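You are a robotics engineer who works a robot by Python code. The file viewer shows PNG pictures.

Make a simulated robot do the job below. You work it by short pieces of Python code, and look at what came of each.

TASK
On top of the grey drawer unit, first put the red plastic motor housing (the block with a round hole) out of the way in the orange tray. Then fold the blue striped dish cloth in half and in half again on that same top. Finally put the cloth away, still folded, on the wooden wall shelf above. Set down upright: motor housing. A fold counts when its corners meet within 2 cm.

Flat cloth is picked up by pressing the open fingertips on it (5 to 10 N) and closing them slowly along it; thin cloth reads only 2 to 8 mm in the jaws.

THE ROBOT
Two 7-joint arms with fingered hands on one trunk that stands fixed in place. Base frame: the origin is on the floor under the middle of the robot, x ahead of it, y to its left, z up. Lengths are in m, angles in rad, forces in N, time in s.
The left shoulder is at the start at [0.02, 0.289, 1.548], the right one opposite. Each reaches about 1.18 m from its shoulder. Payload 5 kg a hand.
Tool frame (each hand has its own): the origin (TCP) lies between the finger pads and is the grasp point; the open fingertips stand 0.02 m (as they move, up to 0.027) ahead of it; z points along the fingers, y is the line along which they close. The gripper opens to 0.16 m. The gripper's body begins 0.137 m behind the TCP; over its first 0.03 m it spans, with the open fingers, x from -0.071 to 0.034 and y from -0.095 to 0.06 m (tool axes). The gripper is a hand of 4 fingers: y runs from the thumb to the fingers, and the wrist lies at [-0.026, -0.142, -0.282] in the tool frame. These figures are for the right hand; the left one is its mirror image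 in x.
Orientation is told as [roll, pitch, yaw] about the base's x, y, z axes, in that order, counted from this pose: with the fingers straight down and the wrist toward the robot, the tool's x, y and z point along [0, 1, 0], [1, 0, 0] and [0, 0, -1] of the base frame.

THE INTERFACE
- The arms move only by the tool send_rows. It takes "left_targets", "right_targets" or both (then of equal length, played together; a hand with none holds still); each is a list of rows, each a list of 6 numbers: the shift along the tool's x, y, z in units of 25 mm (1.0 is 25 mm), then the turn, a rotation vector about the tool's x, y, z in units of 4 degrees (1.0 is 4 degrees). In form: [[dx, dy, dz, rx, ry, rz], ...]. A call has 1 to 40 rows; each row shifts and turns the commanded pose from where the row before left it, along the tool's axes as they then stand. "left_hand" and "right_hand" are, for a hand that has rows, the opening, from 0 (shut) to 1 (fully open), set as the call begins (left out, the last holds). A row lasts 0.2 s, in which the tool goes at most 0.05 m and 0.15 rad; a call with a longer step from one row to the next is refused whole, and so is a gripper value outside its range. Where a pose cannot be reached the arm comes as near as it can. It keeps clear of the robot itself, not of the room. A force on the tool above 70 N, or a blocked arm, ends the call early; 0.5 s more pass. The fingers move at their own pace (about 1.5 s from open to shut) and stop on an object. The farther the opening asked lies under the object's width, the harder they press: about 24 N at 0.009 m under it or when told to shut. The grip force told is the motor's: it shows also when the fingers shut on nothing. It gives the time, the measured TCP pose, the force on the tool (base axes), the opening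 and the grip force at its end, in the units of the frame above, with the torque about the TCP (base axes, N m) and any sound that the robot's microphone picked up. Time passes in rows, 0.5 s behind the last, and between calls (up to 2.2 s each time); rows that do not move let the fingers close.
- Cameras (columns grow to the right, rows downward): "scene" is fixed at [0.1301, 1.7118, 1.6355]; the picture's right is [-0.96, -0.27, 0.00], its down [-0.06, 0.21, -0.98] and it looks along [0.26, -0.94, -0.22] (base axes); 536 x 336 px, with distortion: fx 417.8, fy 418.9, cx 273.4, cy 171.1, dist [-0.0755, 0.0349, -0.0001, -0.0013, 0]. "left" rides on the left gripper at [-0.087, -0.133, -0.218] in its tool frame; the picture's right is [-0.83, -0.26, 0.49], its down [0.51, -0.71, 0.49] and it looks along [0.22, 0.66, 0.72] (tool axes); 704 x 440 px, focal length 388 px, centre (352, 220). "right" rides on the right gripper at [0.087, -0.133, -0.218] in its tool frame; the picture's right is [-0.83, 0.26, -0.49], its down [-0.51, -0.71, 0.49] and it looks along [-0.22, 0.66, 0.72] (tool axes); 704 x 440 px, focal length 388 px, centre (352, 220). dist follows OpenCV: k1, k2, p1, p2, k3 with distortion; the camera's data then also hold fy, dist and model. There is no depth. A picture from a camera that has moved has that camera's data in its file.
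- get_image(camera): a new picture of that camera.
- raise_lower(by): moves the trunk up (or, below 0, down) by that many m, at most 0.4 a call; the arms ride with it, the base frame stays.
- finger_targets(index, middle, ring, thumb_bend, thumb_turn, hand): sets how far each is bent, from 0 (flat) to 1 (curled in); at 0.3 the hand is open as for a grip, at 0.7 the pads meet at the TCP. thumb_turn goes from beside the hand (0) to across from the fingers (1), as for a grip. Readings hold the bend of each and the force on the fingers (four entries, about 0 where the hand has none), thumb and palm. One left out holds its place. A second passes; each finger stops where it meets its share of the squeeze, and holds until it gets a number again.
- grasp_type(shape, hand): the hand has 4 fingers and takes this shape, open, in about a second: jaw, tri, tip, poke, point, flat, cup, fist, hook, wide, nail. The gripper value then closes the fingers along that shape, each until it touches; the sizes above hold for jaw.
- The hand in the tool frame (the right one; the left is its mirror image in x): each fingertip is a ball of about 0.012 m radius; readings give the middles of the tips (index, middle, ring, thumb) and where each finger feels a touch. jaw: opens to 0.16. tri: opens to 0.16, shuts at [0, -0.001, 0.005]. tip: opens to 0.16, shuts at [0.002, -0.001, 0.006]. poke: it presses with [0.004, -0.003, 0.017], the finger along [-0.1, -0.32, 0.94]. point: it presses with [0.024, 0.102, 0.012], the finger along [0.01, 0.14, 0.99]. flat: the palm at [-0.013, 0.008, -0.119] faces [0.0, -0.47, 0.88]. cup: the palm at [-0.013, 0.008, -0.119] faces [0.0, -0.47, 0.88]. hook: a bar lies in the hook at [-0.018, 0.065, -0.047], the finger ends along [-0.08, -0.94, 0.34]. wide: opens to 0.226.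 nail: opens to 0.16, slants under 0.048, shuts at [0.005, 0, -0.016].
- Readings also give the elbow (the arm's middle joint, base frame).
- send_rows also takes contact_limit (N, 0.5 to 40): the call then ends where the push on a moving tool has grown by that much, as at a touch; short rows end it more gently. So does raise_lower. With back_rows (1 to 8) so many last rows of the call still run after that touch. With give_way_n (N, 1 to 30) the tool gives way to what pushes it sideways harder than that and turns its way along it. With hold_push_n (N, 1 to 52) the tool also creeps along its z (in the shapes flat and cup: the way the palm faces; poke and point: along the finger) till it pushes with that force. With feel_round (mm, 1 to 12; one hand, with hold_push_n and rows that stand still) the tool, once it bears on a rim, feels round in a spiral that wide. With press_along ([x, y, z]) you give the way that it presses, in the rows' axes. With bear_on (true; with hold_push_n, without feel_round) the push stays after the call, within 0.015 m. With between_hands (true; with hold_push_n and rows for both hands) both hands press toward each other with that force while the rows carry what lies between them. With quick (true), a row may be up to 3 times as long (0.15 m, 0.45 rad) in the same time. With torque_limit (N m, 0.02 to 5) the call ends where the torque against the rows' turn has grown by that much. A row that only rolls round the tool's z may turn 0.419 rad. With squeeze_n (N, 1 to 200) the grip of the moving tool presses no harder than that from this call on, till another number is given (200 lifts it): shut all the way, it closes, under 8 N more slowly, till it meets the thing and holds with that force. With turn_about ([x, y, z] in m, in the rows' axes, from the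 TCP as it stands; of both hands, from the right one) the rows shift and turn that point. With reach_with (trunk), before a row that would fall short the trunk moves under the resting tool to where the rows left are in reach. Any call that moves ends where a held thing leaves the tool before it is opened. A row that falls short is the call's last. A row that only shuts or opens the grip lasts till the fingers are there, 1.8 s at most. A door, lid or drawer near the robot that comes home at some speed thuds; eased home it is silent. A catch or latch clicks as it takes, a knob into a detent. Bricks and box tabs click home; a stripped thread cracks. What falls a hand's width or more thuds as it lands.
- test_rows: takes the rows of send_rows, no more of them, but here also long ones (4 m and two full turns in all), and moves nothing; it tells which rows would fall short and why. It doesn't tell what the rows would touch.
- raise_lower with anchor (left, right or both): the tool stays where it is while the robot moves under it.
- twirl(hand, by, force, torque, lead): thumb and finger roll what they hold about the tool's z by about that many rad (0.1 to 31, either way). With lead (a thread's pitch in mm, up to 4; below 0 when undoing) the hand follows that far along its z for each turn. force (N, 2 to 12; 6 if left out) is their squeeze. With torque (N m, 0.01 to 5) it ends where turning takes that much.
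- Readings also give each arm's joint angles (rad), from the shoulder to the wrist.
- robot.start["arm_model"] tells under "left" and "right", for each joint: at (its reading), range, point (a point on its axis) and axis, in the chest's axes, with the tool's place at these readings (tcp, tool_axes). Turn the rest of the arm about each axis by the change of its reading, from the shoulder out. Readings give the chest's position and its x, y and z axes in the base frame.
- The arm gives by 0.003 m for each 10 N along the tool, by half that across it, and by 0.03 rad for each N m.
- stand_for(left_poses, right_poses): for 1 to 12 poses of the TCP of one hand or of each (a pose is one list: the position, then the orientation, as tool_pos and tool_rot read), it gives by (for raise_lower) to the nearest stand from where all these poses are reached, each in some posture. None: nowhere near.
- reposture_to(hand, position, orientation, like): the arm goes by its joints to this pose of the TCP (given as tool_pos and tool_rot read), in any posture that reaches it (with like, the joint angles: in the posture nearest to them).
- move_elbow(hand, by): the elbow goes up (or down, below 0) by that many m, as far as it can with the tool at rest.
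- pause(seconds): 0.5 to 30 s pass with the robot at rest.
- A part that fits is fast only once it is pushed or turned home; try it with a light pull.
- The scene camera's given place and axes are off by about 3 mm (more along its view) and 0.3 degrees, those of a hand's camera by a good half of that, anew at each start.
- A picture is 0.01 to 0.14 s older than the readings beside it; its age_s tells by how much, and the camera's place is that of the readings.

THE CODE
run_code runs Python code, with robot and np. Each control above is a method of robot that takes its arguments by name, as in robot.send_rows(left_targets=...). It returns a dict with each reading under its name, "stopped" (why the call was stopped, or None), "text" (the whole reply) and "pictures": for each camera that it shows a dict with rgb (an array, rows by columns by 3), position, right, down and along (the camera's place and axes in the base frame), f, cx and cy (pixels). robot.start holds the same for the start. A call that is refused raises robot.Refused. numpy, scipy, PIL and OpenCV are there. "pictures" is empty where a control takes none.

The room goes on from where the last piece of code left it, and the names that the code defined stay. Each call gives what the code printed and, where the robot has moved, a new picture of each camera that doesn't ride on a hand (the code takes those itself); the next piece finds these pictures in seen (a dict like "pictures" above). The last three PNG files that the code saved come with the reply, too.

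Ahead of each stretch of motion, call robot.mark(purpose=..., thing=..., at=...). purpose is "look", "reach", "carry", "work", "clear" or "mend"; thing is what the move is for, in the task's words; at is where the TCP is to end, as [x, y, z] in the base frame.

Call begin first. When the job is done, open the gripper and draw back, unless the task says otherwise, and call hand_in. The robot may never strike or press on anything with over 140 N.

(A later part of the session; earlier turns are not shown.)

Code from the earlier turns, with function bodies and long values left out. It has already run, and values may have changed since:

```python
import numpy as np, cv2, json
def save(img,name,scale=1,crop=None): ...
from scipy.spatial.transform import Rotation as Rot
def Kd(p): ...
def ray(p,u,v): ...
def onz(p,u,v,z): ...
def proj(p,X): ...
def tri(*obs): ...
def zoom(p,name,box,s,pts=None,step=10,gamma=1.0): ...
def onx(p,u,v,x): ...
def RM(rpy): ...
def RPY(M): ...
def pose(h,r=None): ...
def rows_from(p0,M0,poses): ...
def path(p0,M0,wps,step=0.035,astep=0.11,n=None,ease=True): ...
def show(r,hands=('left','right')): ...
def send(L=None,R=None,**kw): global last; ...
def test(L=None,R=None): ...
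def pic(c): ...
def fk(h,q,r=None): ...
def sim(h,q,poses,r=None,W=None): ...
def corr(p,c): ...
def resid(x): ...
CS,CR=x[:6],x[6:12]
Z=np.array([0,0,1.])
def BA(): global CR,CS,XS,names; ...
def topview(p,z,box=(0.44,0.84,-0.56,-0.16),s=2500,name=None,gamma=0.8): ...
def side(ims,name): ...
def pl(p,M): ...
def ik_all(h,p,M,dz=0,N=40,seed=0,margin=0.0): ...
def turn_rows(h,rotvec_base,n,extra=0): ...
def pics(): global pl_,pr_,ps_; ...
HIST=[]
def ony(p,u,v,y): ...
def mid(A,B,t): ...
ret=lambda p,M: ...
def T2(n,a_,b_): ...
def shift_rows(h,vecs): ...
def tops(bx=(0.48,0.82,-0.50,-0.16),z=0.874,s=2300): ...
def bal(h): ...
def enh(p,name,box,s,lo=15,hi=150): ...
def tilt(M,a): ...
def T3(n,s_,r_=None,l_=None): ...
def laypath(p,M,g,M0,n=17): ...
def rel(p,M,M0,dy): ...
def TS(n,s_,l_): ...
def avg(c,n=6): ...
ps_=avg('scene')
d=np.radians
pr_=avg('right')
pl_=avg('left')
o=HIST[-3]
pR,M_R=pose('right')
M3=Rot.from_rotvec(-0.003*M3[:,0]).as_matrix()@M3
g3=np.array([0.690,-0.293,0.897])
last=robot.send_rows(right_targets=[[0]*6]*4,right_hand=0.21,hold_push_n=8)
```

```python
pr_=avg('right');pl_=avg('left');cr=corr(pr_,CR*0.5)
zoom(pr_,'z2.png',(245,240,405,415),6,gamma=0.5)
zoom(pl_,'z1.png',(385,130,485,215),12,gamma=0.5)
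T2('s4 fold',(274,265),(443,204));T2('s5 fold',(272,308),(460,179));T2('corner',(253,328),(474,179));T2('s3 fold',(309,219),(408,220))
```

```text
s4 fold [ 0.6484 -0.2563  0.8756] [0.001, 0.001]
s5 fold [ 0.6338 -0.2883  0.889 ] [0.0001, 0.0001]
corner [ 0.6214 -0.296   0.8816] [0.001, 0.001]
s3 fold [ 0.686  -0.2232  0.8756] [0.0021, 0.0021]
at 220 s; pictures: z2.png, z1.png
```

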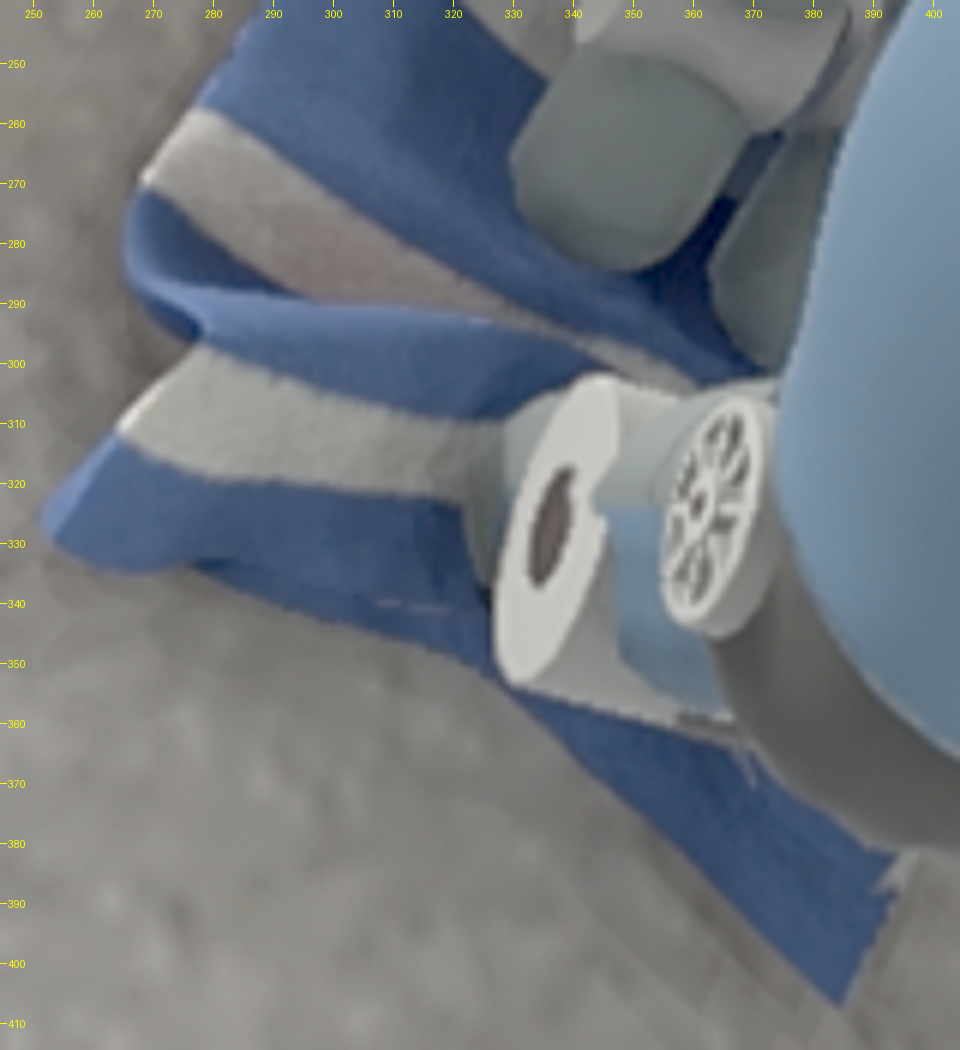

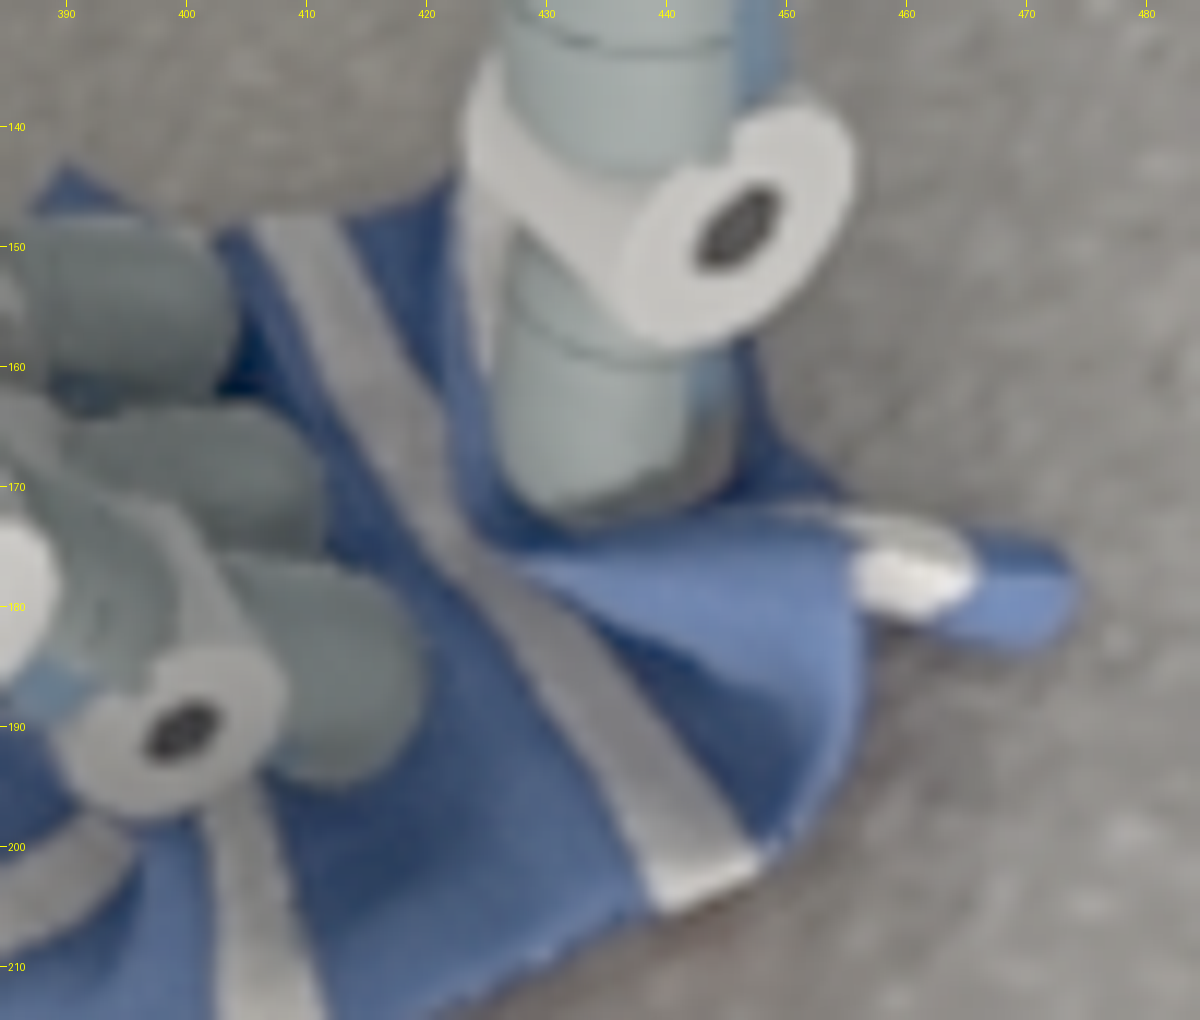

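```python
pR,M_R=pose('right')
def tool(X): return (M_R.T@(X-pR)).round(4)
tips=np.array(last['right_fingertips'])
for t in tips: print('tip',proj(pl_,pR+M_R@t),proj(cr,pR+M_R@t),(pR+M_R@t).round(4))
# heights of picture points under assumed tool-x
def ontool(p,uu,vv,ax,val):
    A=onz(p,uu,vv,0.87);B=onz(p,uu,vv,0.92);a,b=M_R.T@(A-pR),M_R.T@(B-pR);t=(val-a[ax])/(b[ax]-a[ax]);X=A+t*(B-A);return X.round(4),tool(X)
for xt in (0.02,0.01,0.0):
    print(xt,'right crest',ontool(cr,325,293,0,xt),ontool(cr,343,299,0,xt))
for z in (0.876,0.882,0.888,0.894):
    print(z,[tool(onz(pl_,*q,z)) for q in ((440,176),(428,177),(423,167),(422,155))],[tool(onz(cr,*q,z)) for q in ((300,290),(325,293),(343,299))])
```

```text
tip [[411.9472 184.0577]] [[345.3921 269.3761]] [ 0.6979 -0.2707  0.885 ]
tip [[402.9595 171.2173]] [[379.0091 285.7129]] [ 0.7216 -0.2876  0.8853]
tip [[395.7906 155.428 ]] [[414.0859 303.8287]] [ 0.7425 -0.308   0.8906]
tip [[434.6571 163.1627]] [[342.4449 322.4957]] [ 0.6796 -0.307   0.8868]
0.02 right crest (array([ 0.6717, -0.2862,  0.8906]), array([ 0.02  , -0.0067, -0.0011])) (array([ 0.6588, -0.3014,  0.927 ]), array([ 0.02  , -0.0263, -0.0377]))
0.01 right crest (array([ 0.6923, -0.2774,  0.8576]), array([0.01  , 0.0129, 0.0321])) (array([ 0.6774, -0.2949,  0.8997]), array([ 0.01  , -0.0097, -0.0101]))
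0.0 right crest (array([ 0.7129, -0.2686,  0.8247]), array([-0.    ,  0.0325,  0.0653])) (array([ 0.6961, -0.2884,  0.8723]), array([-0.    ,  0.007 ,  0.0175]))
0.876 [array([ 0.0156, -0.015 ,  0.0135]), array([ 0.006 , -0.001 ,  0.0136]), array([-0.0146, -0.0023,  0.0138]), array([-0.0355, -0.0099,  0.0139])] [array([ 0.0331, -0.0053,  0.0134]), array([0.0156, 0.002 , 0.0136]), array([0.0014, 0.0047, 0.0137])]
0.882 [array([ 0.0208, -0.0147,  0.0074]), array([ 0.0113, -0.0009,  0.0076]), array([-0.0091, -0.0022,  0.0077]), array([-0.0296, -0.0097,  0.0078])] [array([ 0.0344, -0.0087,  0.0074]), array([ 0.0174, -0.0016,  0.0076]), array([0.0035, 0.0011, 0.0077])]
0.888 [array([ 0.0259, -0.0144,  0.0014]), array([ 0.0166, -0.0008,  0.0016]), array([-0.0035, -0.0021,  0.0017]), array([-0.0237, -0.0095,  0.0018])] [array([ 0.0358, -0.0121,  0.0013]), array([ 0.0192, -0.0052,  0.0015]), array([ 0.0057, -0.0026,  0.0016])]
0.894 [array([ 0.031 , -0.0141, -0.0046]), array([ 0.0219, -0.0008, -0.0045]), array([ 0.0021, -0.002 , -0.0043]), array([-0.0179, -0.0093, -0.0043])] [array([ 0.0372, -0.0155, -0.0047]), array([ 0.021 , -0.0088, -0.0045]), array([ 0.0079, -0.0062, -0.0044])]
at 220 s; pictures: none, as the robot has not moved
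```

```python
last=robot.send_rows(right_targets=[[0]*6]*5,right_hand=0,hold_push_n=8);show(last,['right'])
print(last['right_fingertips'])
if not last['stopped']:
    robot.mark(purpose='work',thing='blue striped dish cloth',at=[0.62,-0.33,1.13])
    last=robot.send_rows(right_targets=shift_rows('right',[Z*0.004,Z*0.007,Z*0.010,Z*0.011,Z*0.008]));show(last,['right'])
pics();cr=corr(pr_,CR*0.5)
zoom(pl_,'z1.png',(330,100,510,240),7,gamma=0.6)
zoom(pr_,'z2.png',(225,220,425,420),5,gamma=0.5)
```

```text
t 222.3 stopped: None
right pos [0.6917, -0.2935, 0.8898] rot [-0.004, -0.014, 0.88] F [0.5, -0.3, 9.8] T [0.12, -0.05, -0.02] w 0.0091 grip 24.2 ff [0.0, 0.0, 0.0, 0.0, 0.1, 0.0] elbow [0.4285, -0.3943, 1.5484]
  > right joints allow a turn about the tool's z of: [1.396, -2.967]
[[0.0097, 0.0133, 0.0049], [-0.0192, 0.0106, 0.0031], [-0.0492, 0.0131, -0.0004], [0.002, -0.0065, 0.0019]]
t 224.1 stopped: None
right pos [0.6909, -0.2938, 0.926] rot [-0.004, -0.002, 0.881] F [0.1, -0.4, 0.0] T [0.02, -0.02, -0.02] w 0.0037 grip 24.2 ff [0.1, 0.1, 0.0, 0.1, 0.0, 0.1] elbow [0.4206, -0.3806, 1.5806]
  > right joints allow a turn about the tool's z of: [1.396, -2.967]
at 226 s; pictures: scene, r.png, z1.png, z2.png
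```

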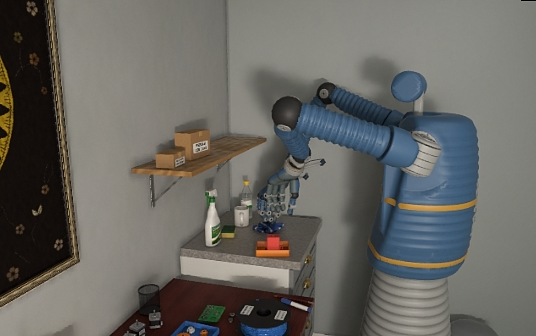

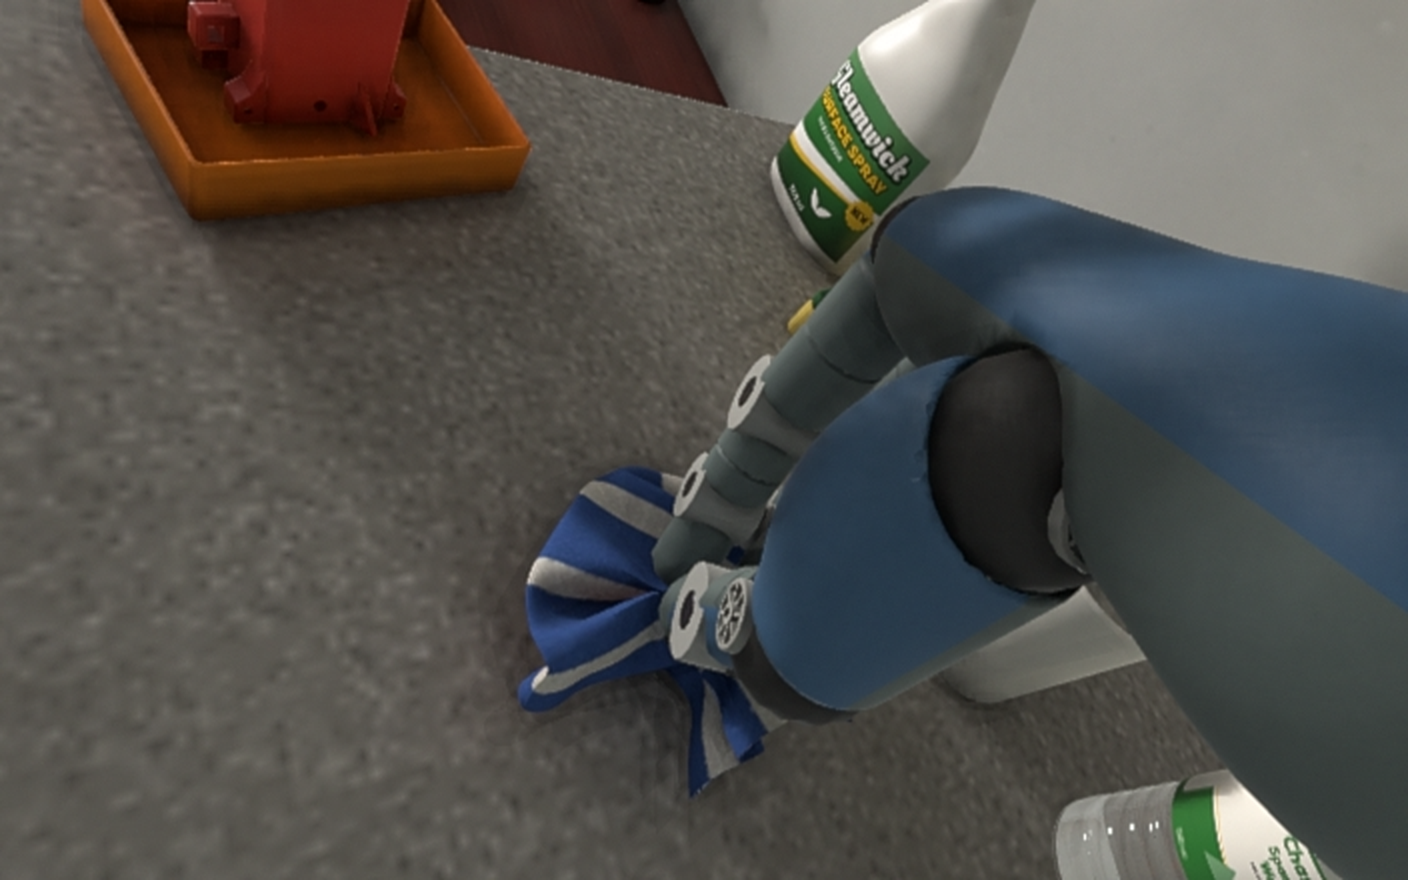

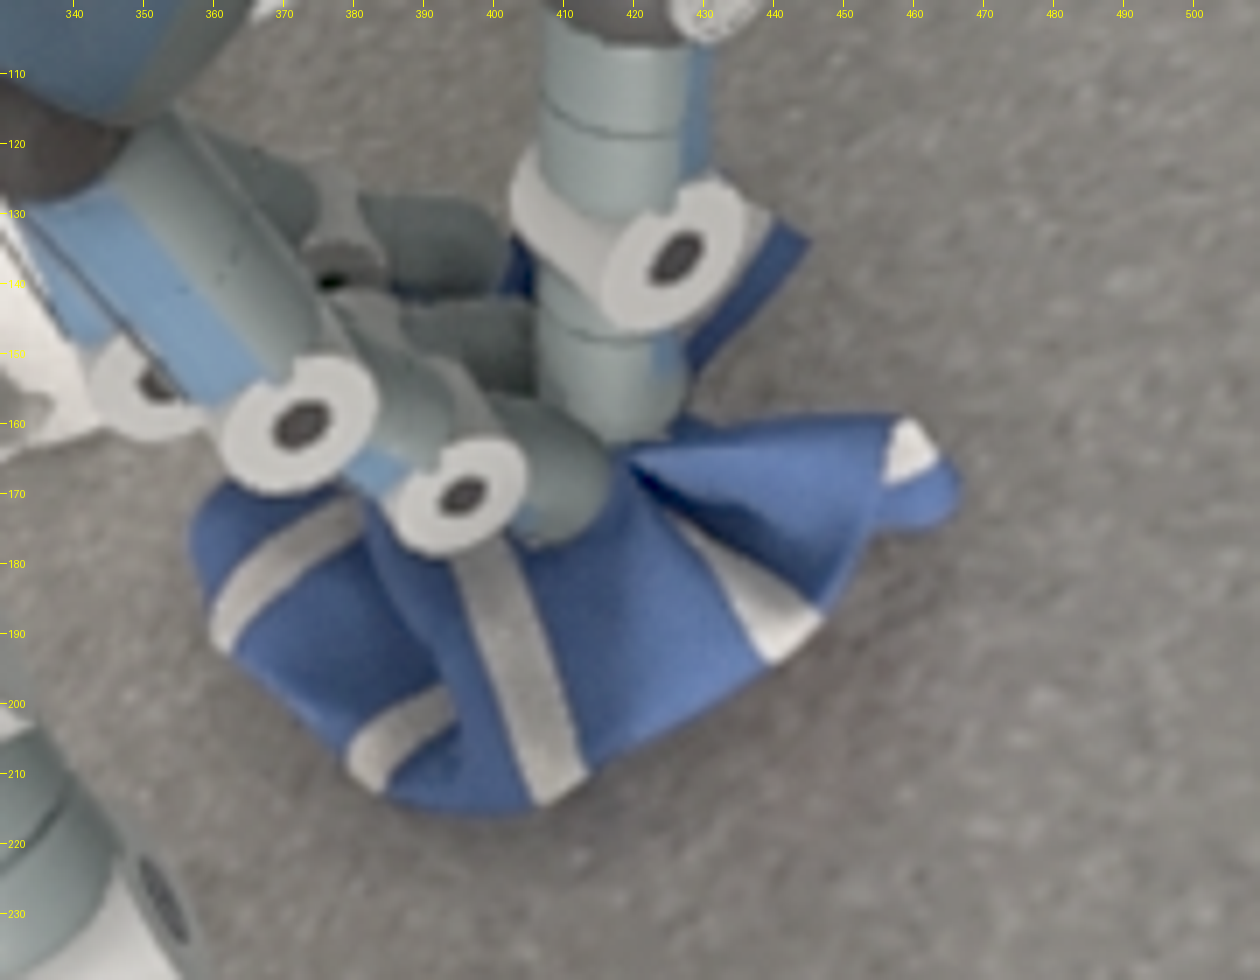

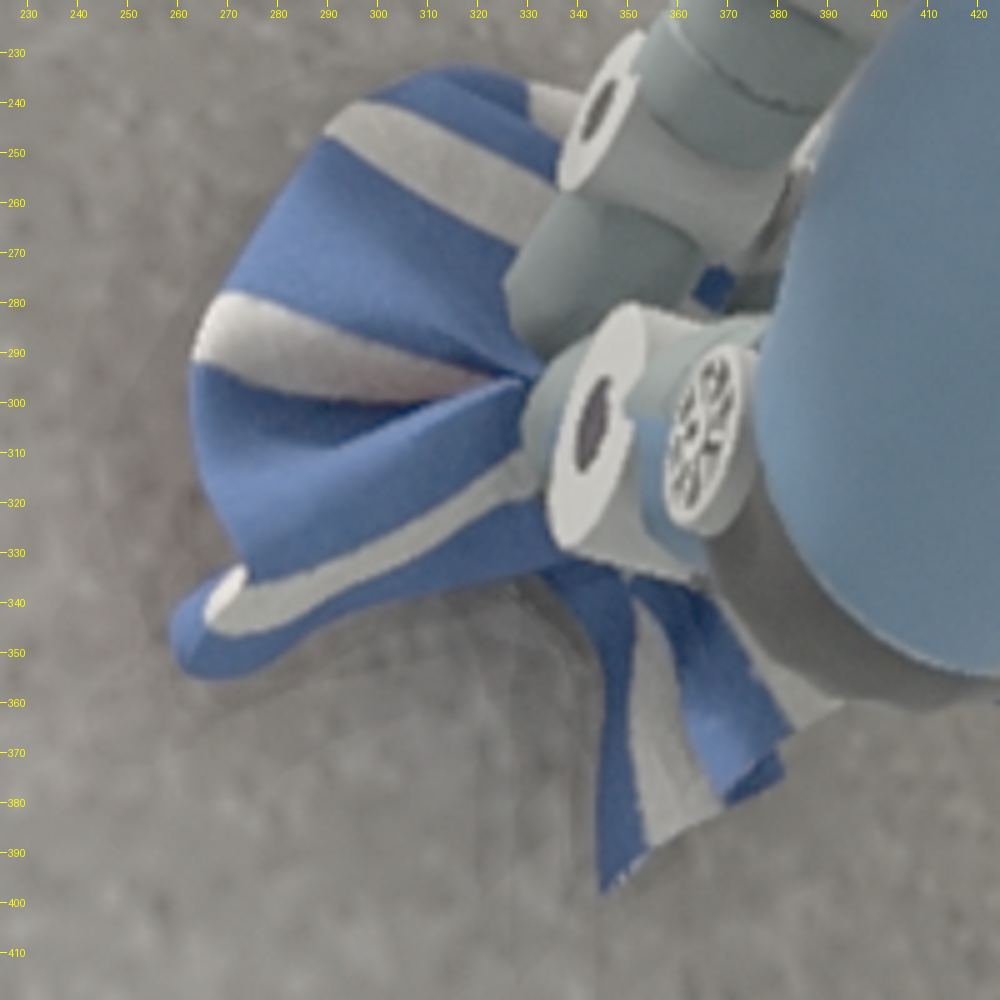

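```python
pR,M_R=pose('right')
for tl in (0,-0.25):
    h3=np.array([0.575,-0.33,1.10])
    Rp=path(pR,M_R,[(np.array([0.70,-0.29,1.02]),RM([0,0,d(48)])),(np.array([0.66,-0.305,1.09]),RM([0,tl/2,d(28)])),(h3,RM([0,tl,0]))],step=0.025,n=16)
    more=[(np.array([0.62,-0.33,1.03]),RM([0,tl,0])),(np.array([0.73,-0.33,0.96]),RM([0,0,0])),(np.array([0.60,-0.33,0.92]),RM([0,0,0]))]
    test(R=Rp+more)
    s=sim('right',last['right_joint angles'],Rp);print(min(e[1] for q,e in s),s[-1])
print([ (j['range']) for j in robot.start['arm_model']['right']['joints']] if 'joints' in robot.start['arm_model']['right'] else robot.start['arm_model']['right'].keys())
```

```text
every row is in reach
right fingertips at the last pose, as now bent (base frame): [[0.61, -0.319, 0.915], [0.61, -0.349, 0.915], [0.608, -0.379, 0.92], [0.595, -0.329, 0.919]]
-0.37244258181757867 (array([ 2.5524, -0.148 , -0.2749,  2.2915, -0.7187,  0.4789,  0.7076]), array([ 0.2944, -0.2305,  1.7517]))
every row is in reach
right fingertips at the last pose, as now bent (base frame): [[0.611, -0.32, 0.915], [0.611, -0.35, 0.915], [0.608, -0.38, 0.92], [0.596, -0.33, 0.919]]
-0.3970895091067322 (array([ 2.499 , -0.0661, -0.2459,  2.4456, -0.3273,  0.8693,  0.2744]), array([ 0.3147, -0.266 ,  1.7389]))
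dict_keys(['at', 'range', 'point', 'axis', 'slides', 'tcp', 'tool_axes'])
at 229 s; pictures: scene
```

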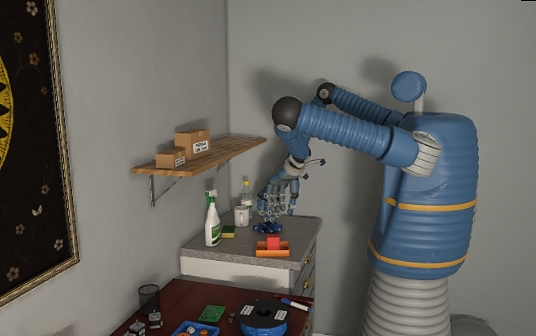

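```python
pR,M_R=pose('right')
h3=np.array([0.585,-0.33,1.10])
Rp=path(pR,M_R,[(np.array([0.70,-0.29,1.02]),RM([0,0,d(48)])),(np.array([0.665,-0.305,1.09]),RM([0,0,d(28)])),(h3,RM([0,0,0]))],step=0.025,n=16)
send(R=Rp)
pics();cr=corr(pr_,CR*0.5);cs=corr(ps_,CS)
zoom(ps_,'z3.png',(265,175,325,235),16,gamma=0.7)
```

```text
t 235.4 stopped: None
right pos [0.5845, -0.3297, 1.0999] rot [0.005, -0.001, -0.003] F [0.0, -0.6, -1.0] T [-0.01, 0.05, 0.03] w 0.0031 grip 24.2 ff [0.0, 0.0, 0.0, 0.0, 0.0, 0.1] elbow [0.291, -0.2247, 1.7538]
  > right joints allow a turn about the tool's z of: [0.524, -3.491]
at 237 s; pictures: scene, l.png, r.png, z3.png
```

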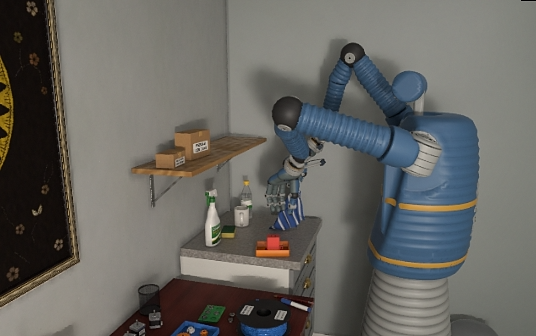

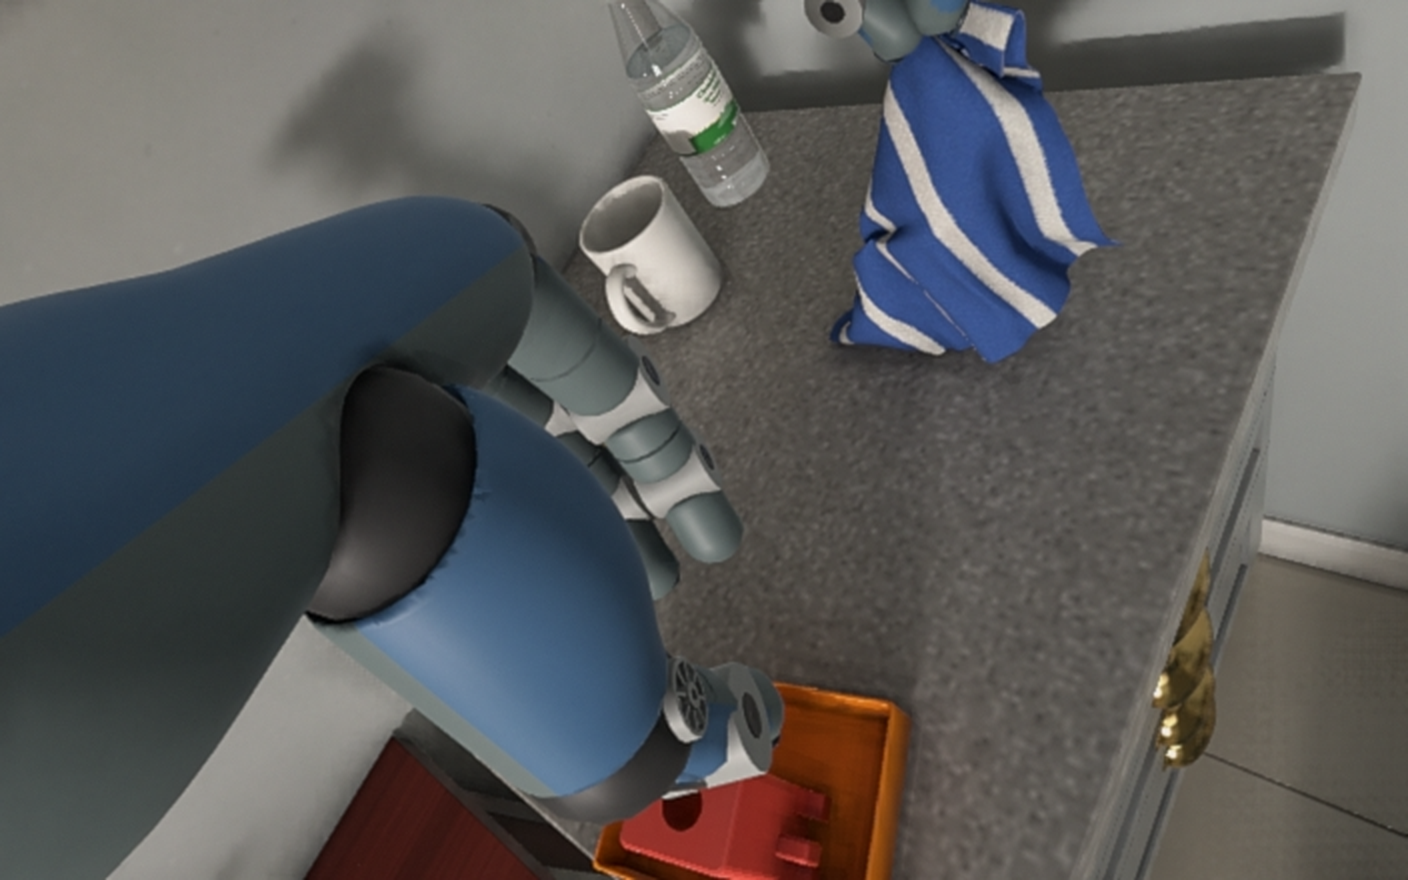

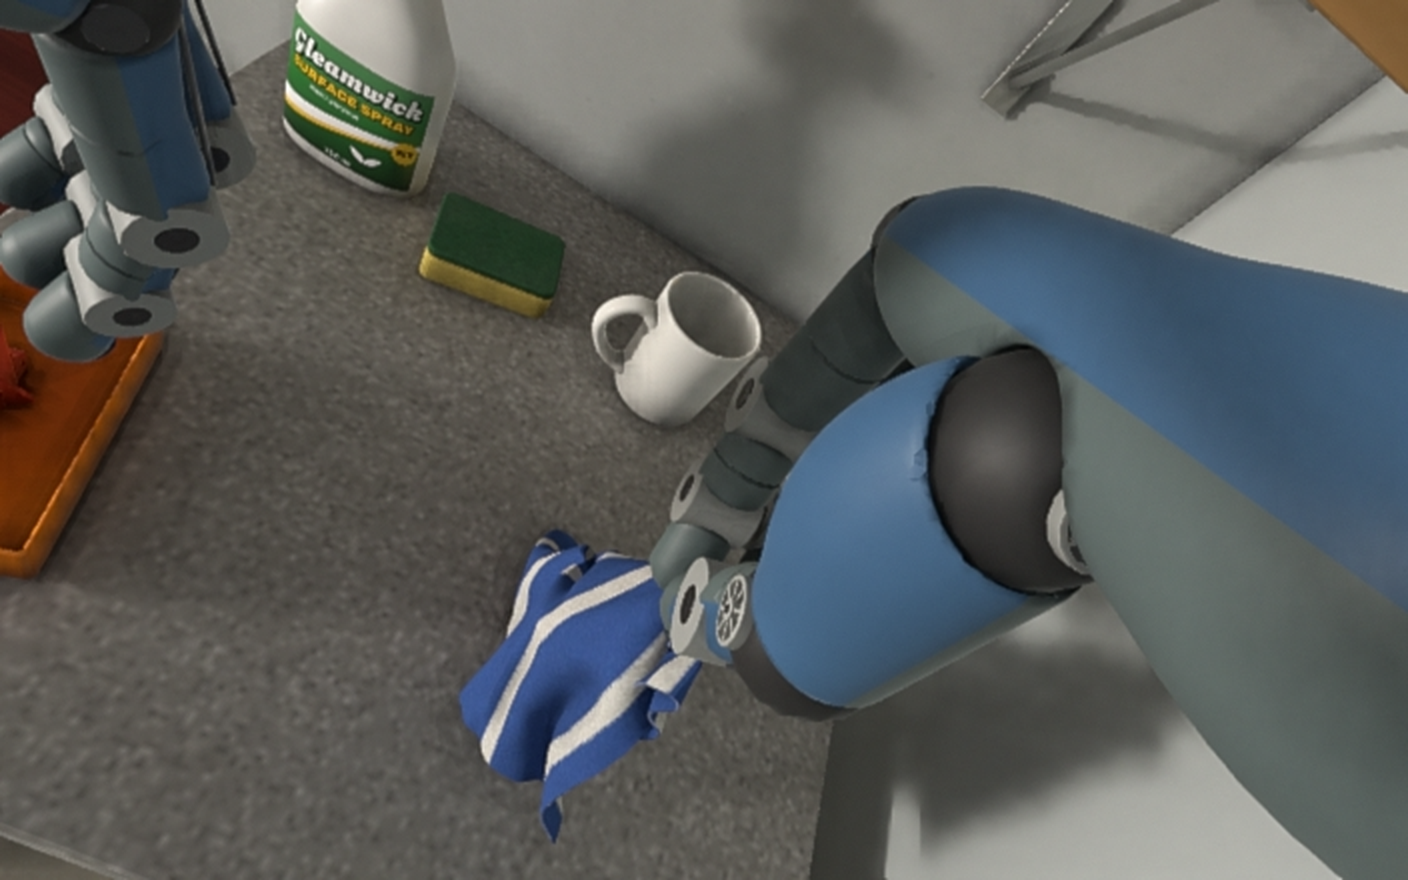

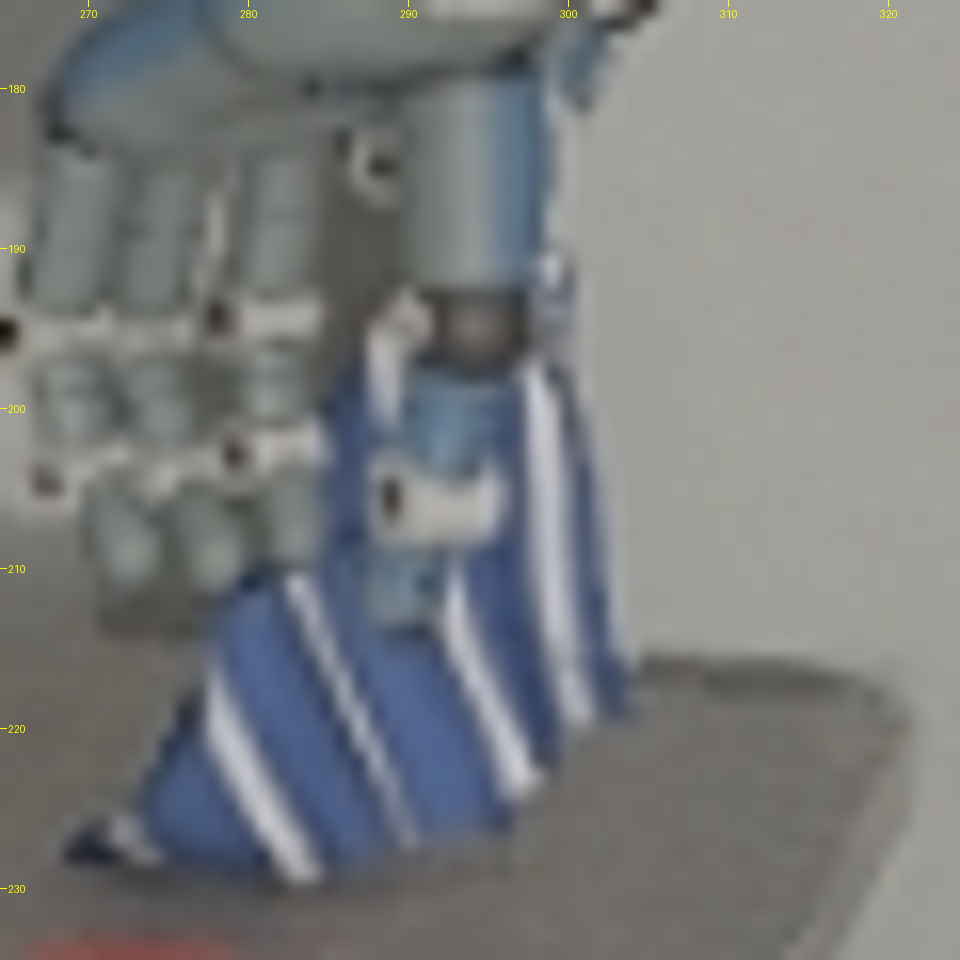

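```python
pr_=avg('right');pl_=avg('left');cr=corr(pr_,CR*0.5)
zoom(pl_,'z1.png',(400,0,580,195),6,gamma=0.6)
zoom(pr_,'z2.png',(215,250,375,430),6,gamma=0.6)
T2('C3?',(277,420),(558,122));T2('s3 end',(244,381),(523,163));T2('lobe',(231,350),(497,180));T2('s4 end',(275,388),(541,125));T2('C4?',(278,267),(417,167))
print(last['trunk travel left (down, up)'],last['chest position'])
print(robot.start['arm_model']['left']['range'],robot.start['arm_model']['right']['range'])
```

```text
C3? [ 0.5409 -0.3644  0.9142] [0.0012, 0.0012]
s3 end [ 0.5679 -0.3237  0.8883] [0.0016, 0.0016]
lobe [ 0.5906 -0.2979  0.8846] [0.0006, 0.0006]
s4 end [ 0.5574 -0.3484  0.9269] [0.0043, 0.0043]
C4? [ 0.7151 -0.3067  0.8703] [0.0003, 0.0003]
[-0.403, 0.287] [0.011, -0.0009, 1.4006]
[[-1.15192, 2.96706], [-0.40143, 2.56563], [-2.56563, 2.56563], [0.03491, 2.51327], [-2.86234, 2.86234], [-2.00713, 2.00713], [-3.00197, 3.00197]] [[-1.15192, 2.96706], [-0.40143, 2.56563], [-2.56563, 2.56563], [0.03491, 2.51327], [-2.86234, 2.86234], [-2.00713, 2.00713], [-3.00197, 3.00197]]
at 245 s; pictures: z1.png, z2.png
```

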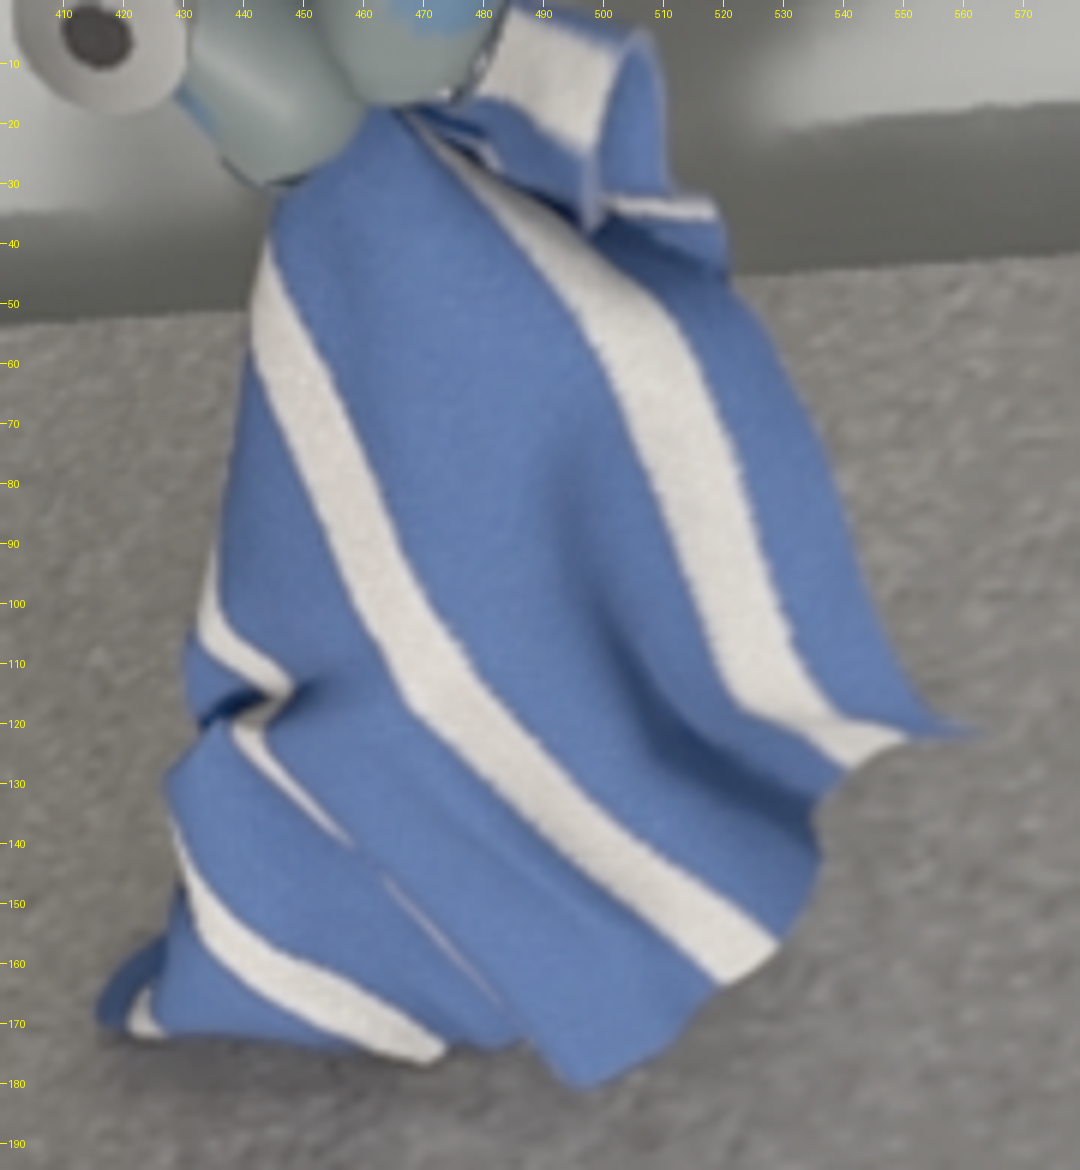

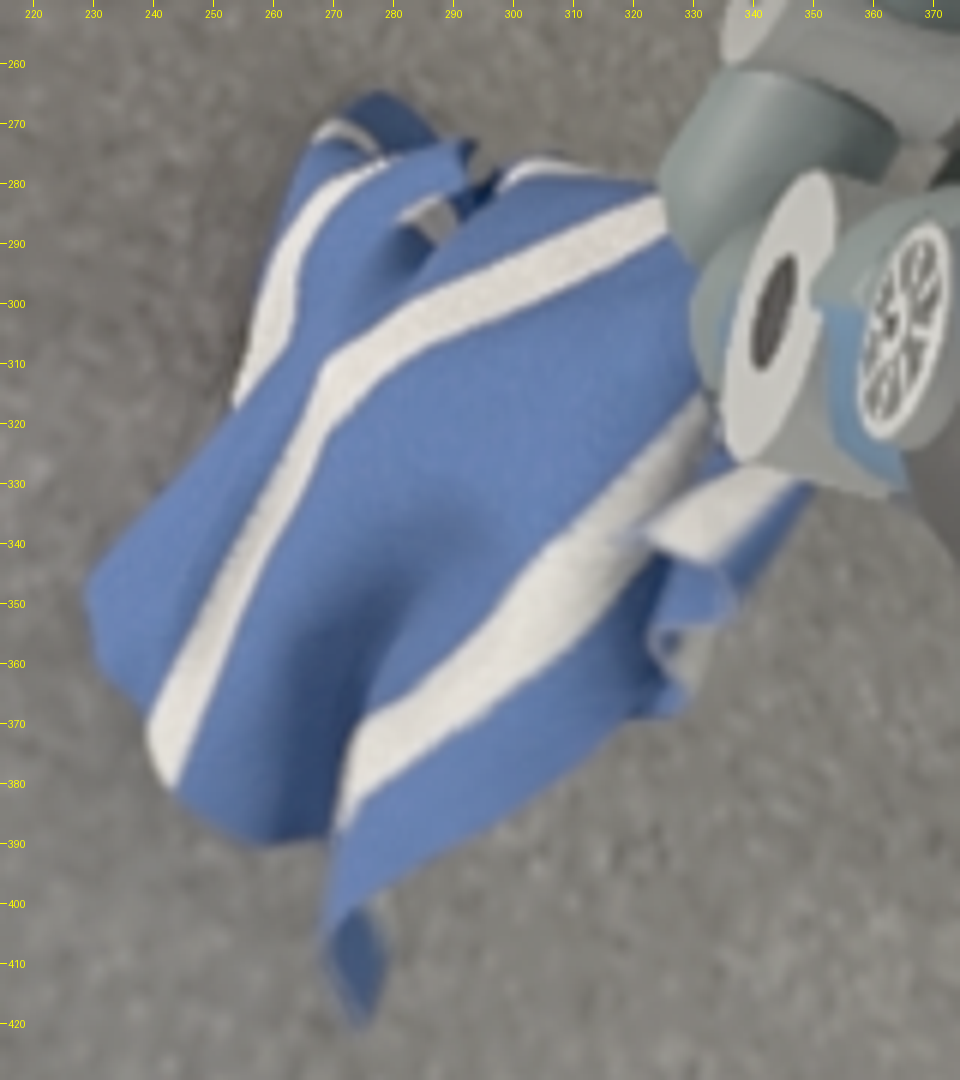

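```python
robot.mark(purpose='mend',thing='blue striped dish cloth',at=[0.585,-0.33,1.26])
last=robot.raise_lower(by=0.16);show(last)
pics();cr=corr(pr_,CR*0.5);cs=corr(ps_,CS)
zoom(ps_,'z3.png',(260,150,330,235),12,gamma=0.7)
```

```text
t 245.9 stopped: the held thing left the tool; the commanded pose is now the measured one
left pos [0.5686, -0.0792, 1.0592] rot [0.002, 0.008, -0.693] F [-0.8, 0.8, -2.5] T [-0.17, -0.09, 0.0] w 0.0418 grip 0.1 ff [0.0, 0.0, 0.0, 0.0, 0.1, 0.1] elbow [0.4334, 0.3986, 1.535]
right pos [0.5832, -0.3303, 1.0985] rot [0.0, 0.005, -0.003] F [-0.4, -0.4, -2.1] T [0.0, -0.13, -0.07] w 0.0002 grip 23.8 ff [0.1, 0.2, 0.1, 0.0, 0.0, 0.1] elbow [0.2912, -0.223, 1.7511]
  > stopped: the held thing left the tool; the commanded pose is now the measured one
at 246 s; pictures: scene, l.png, r.png, z3.png
```

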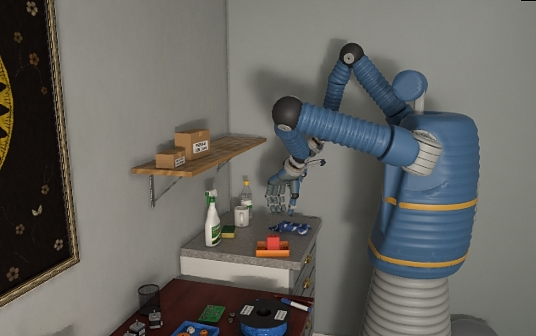

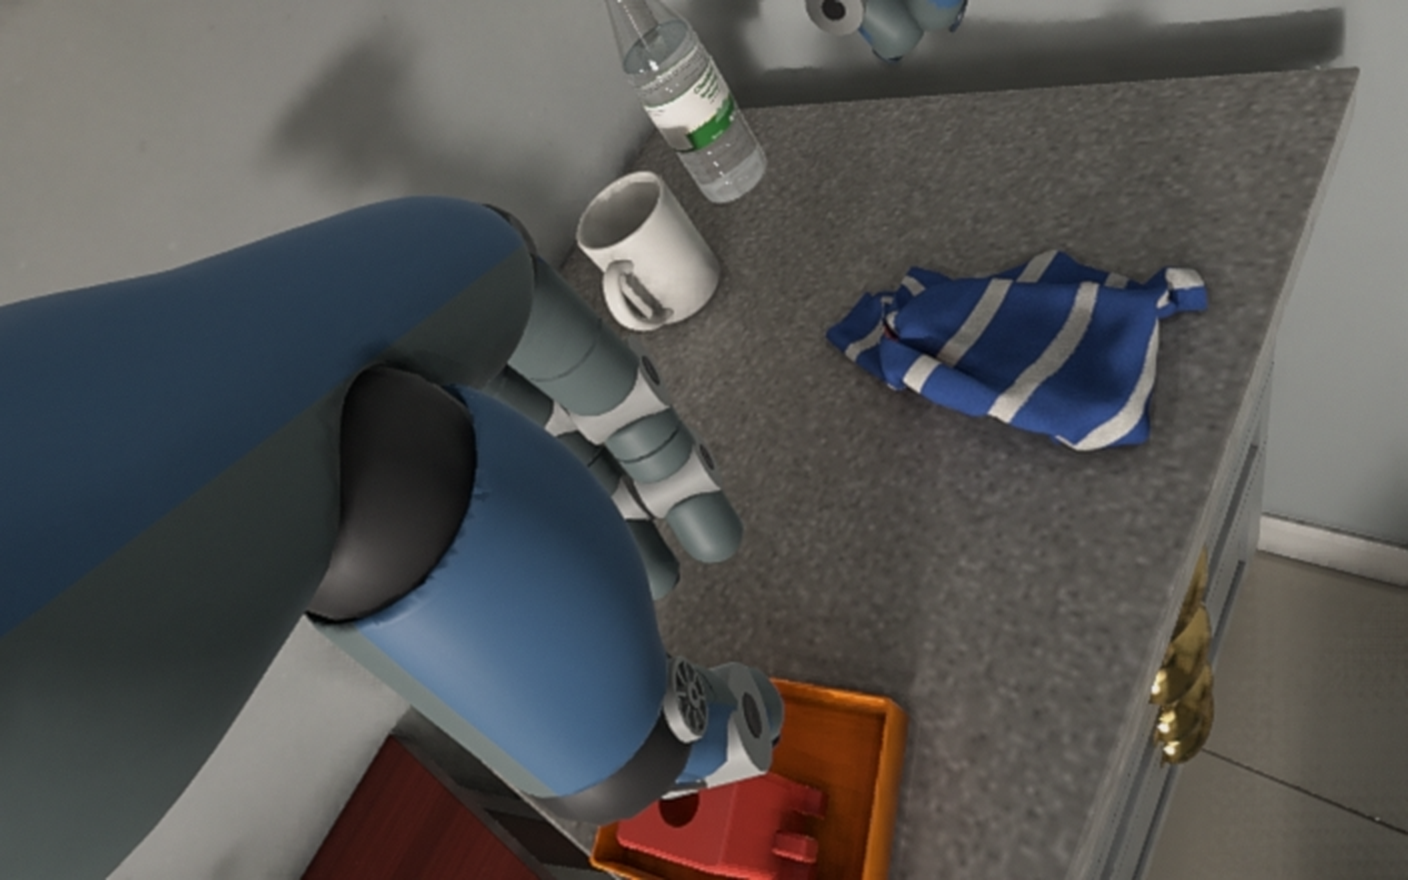

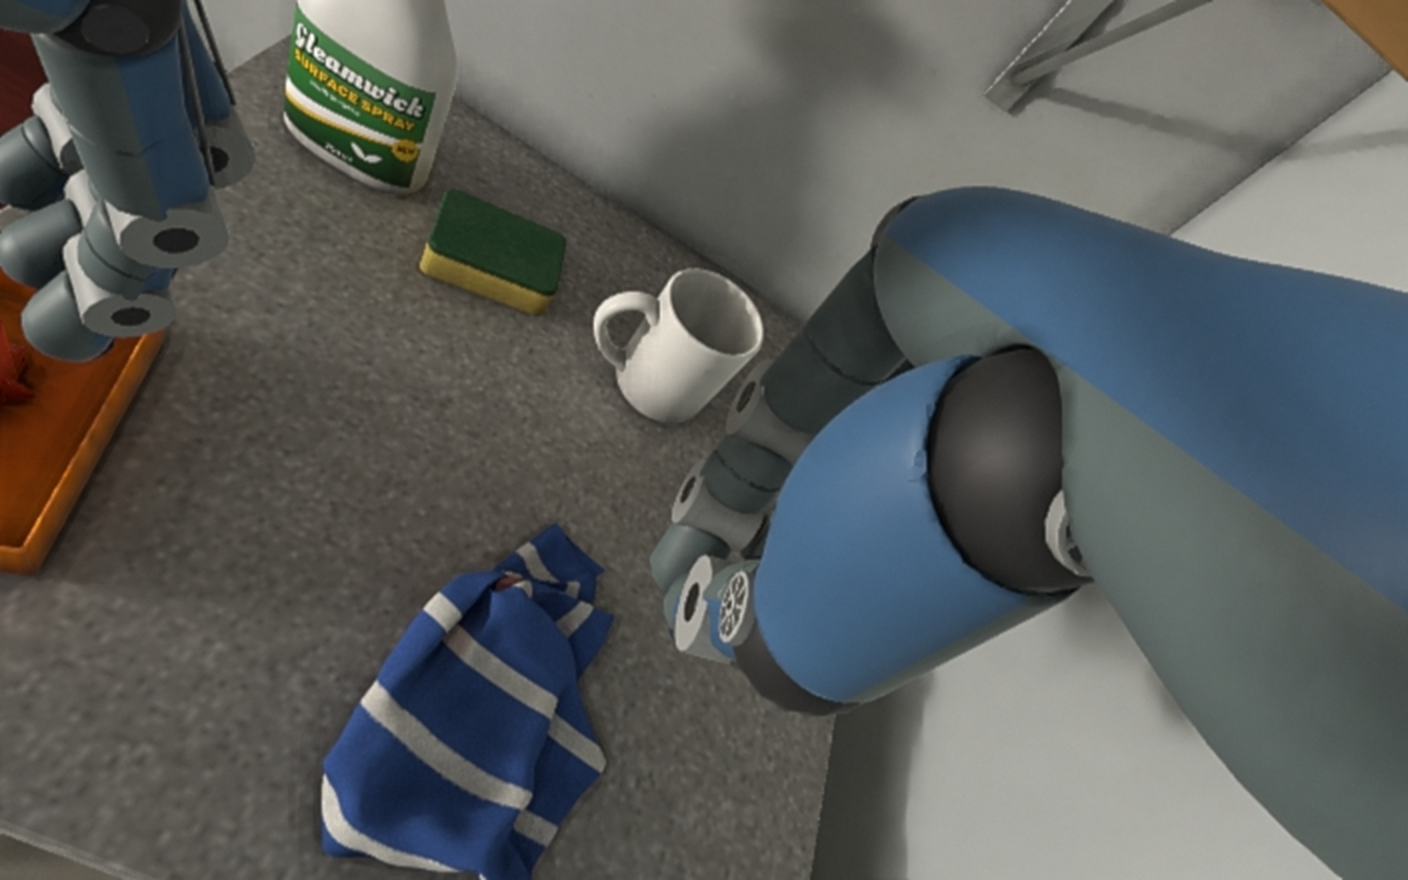

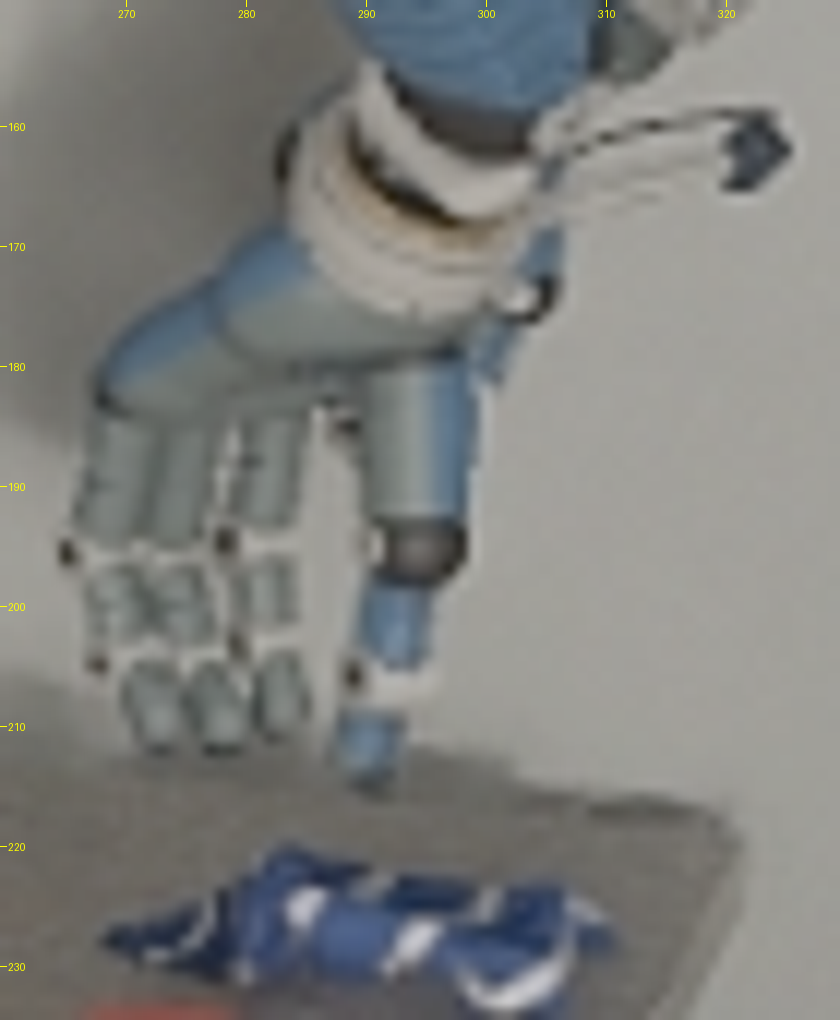

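```python
pr_=avg('right',4);pl_=avg('left',4);cr=corr(pr_,CR*0.5)
zoom(pl_,'z1.png',(400,105,620,240),7,gamma=0.55)
zoom(pr_,'z2.png',(145,250,325,440),6,gamma=0.55)
tops(bx=(0.46,0.76,-0.46,-0.22),s=3200,z=0.878)
print(last['chest position'])
```

```text
[0.0111, -0.001, 1.401]
at 246 s; pictures: z1.png, z2.png, t.png
```

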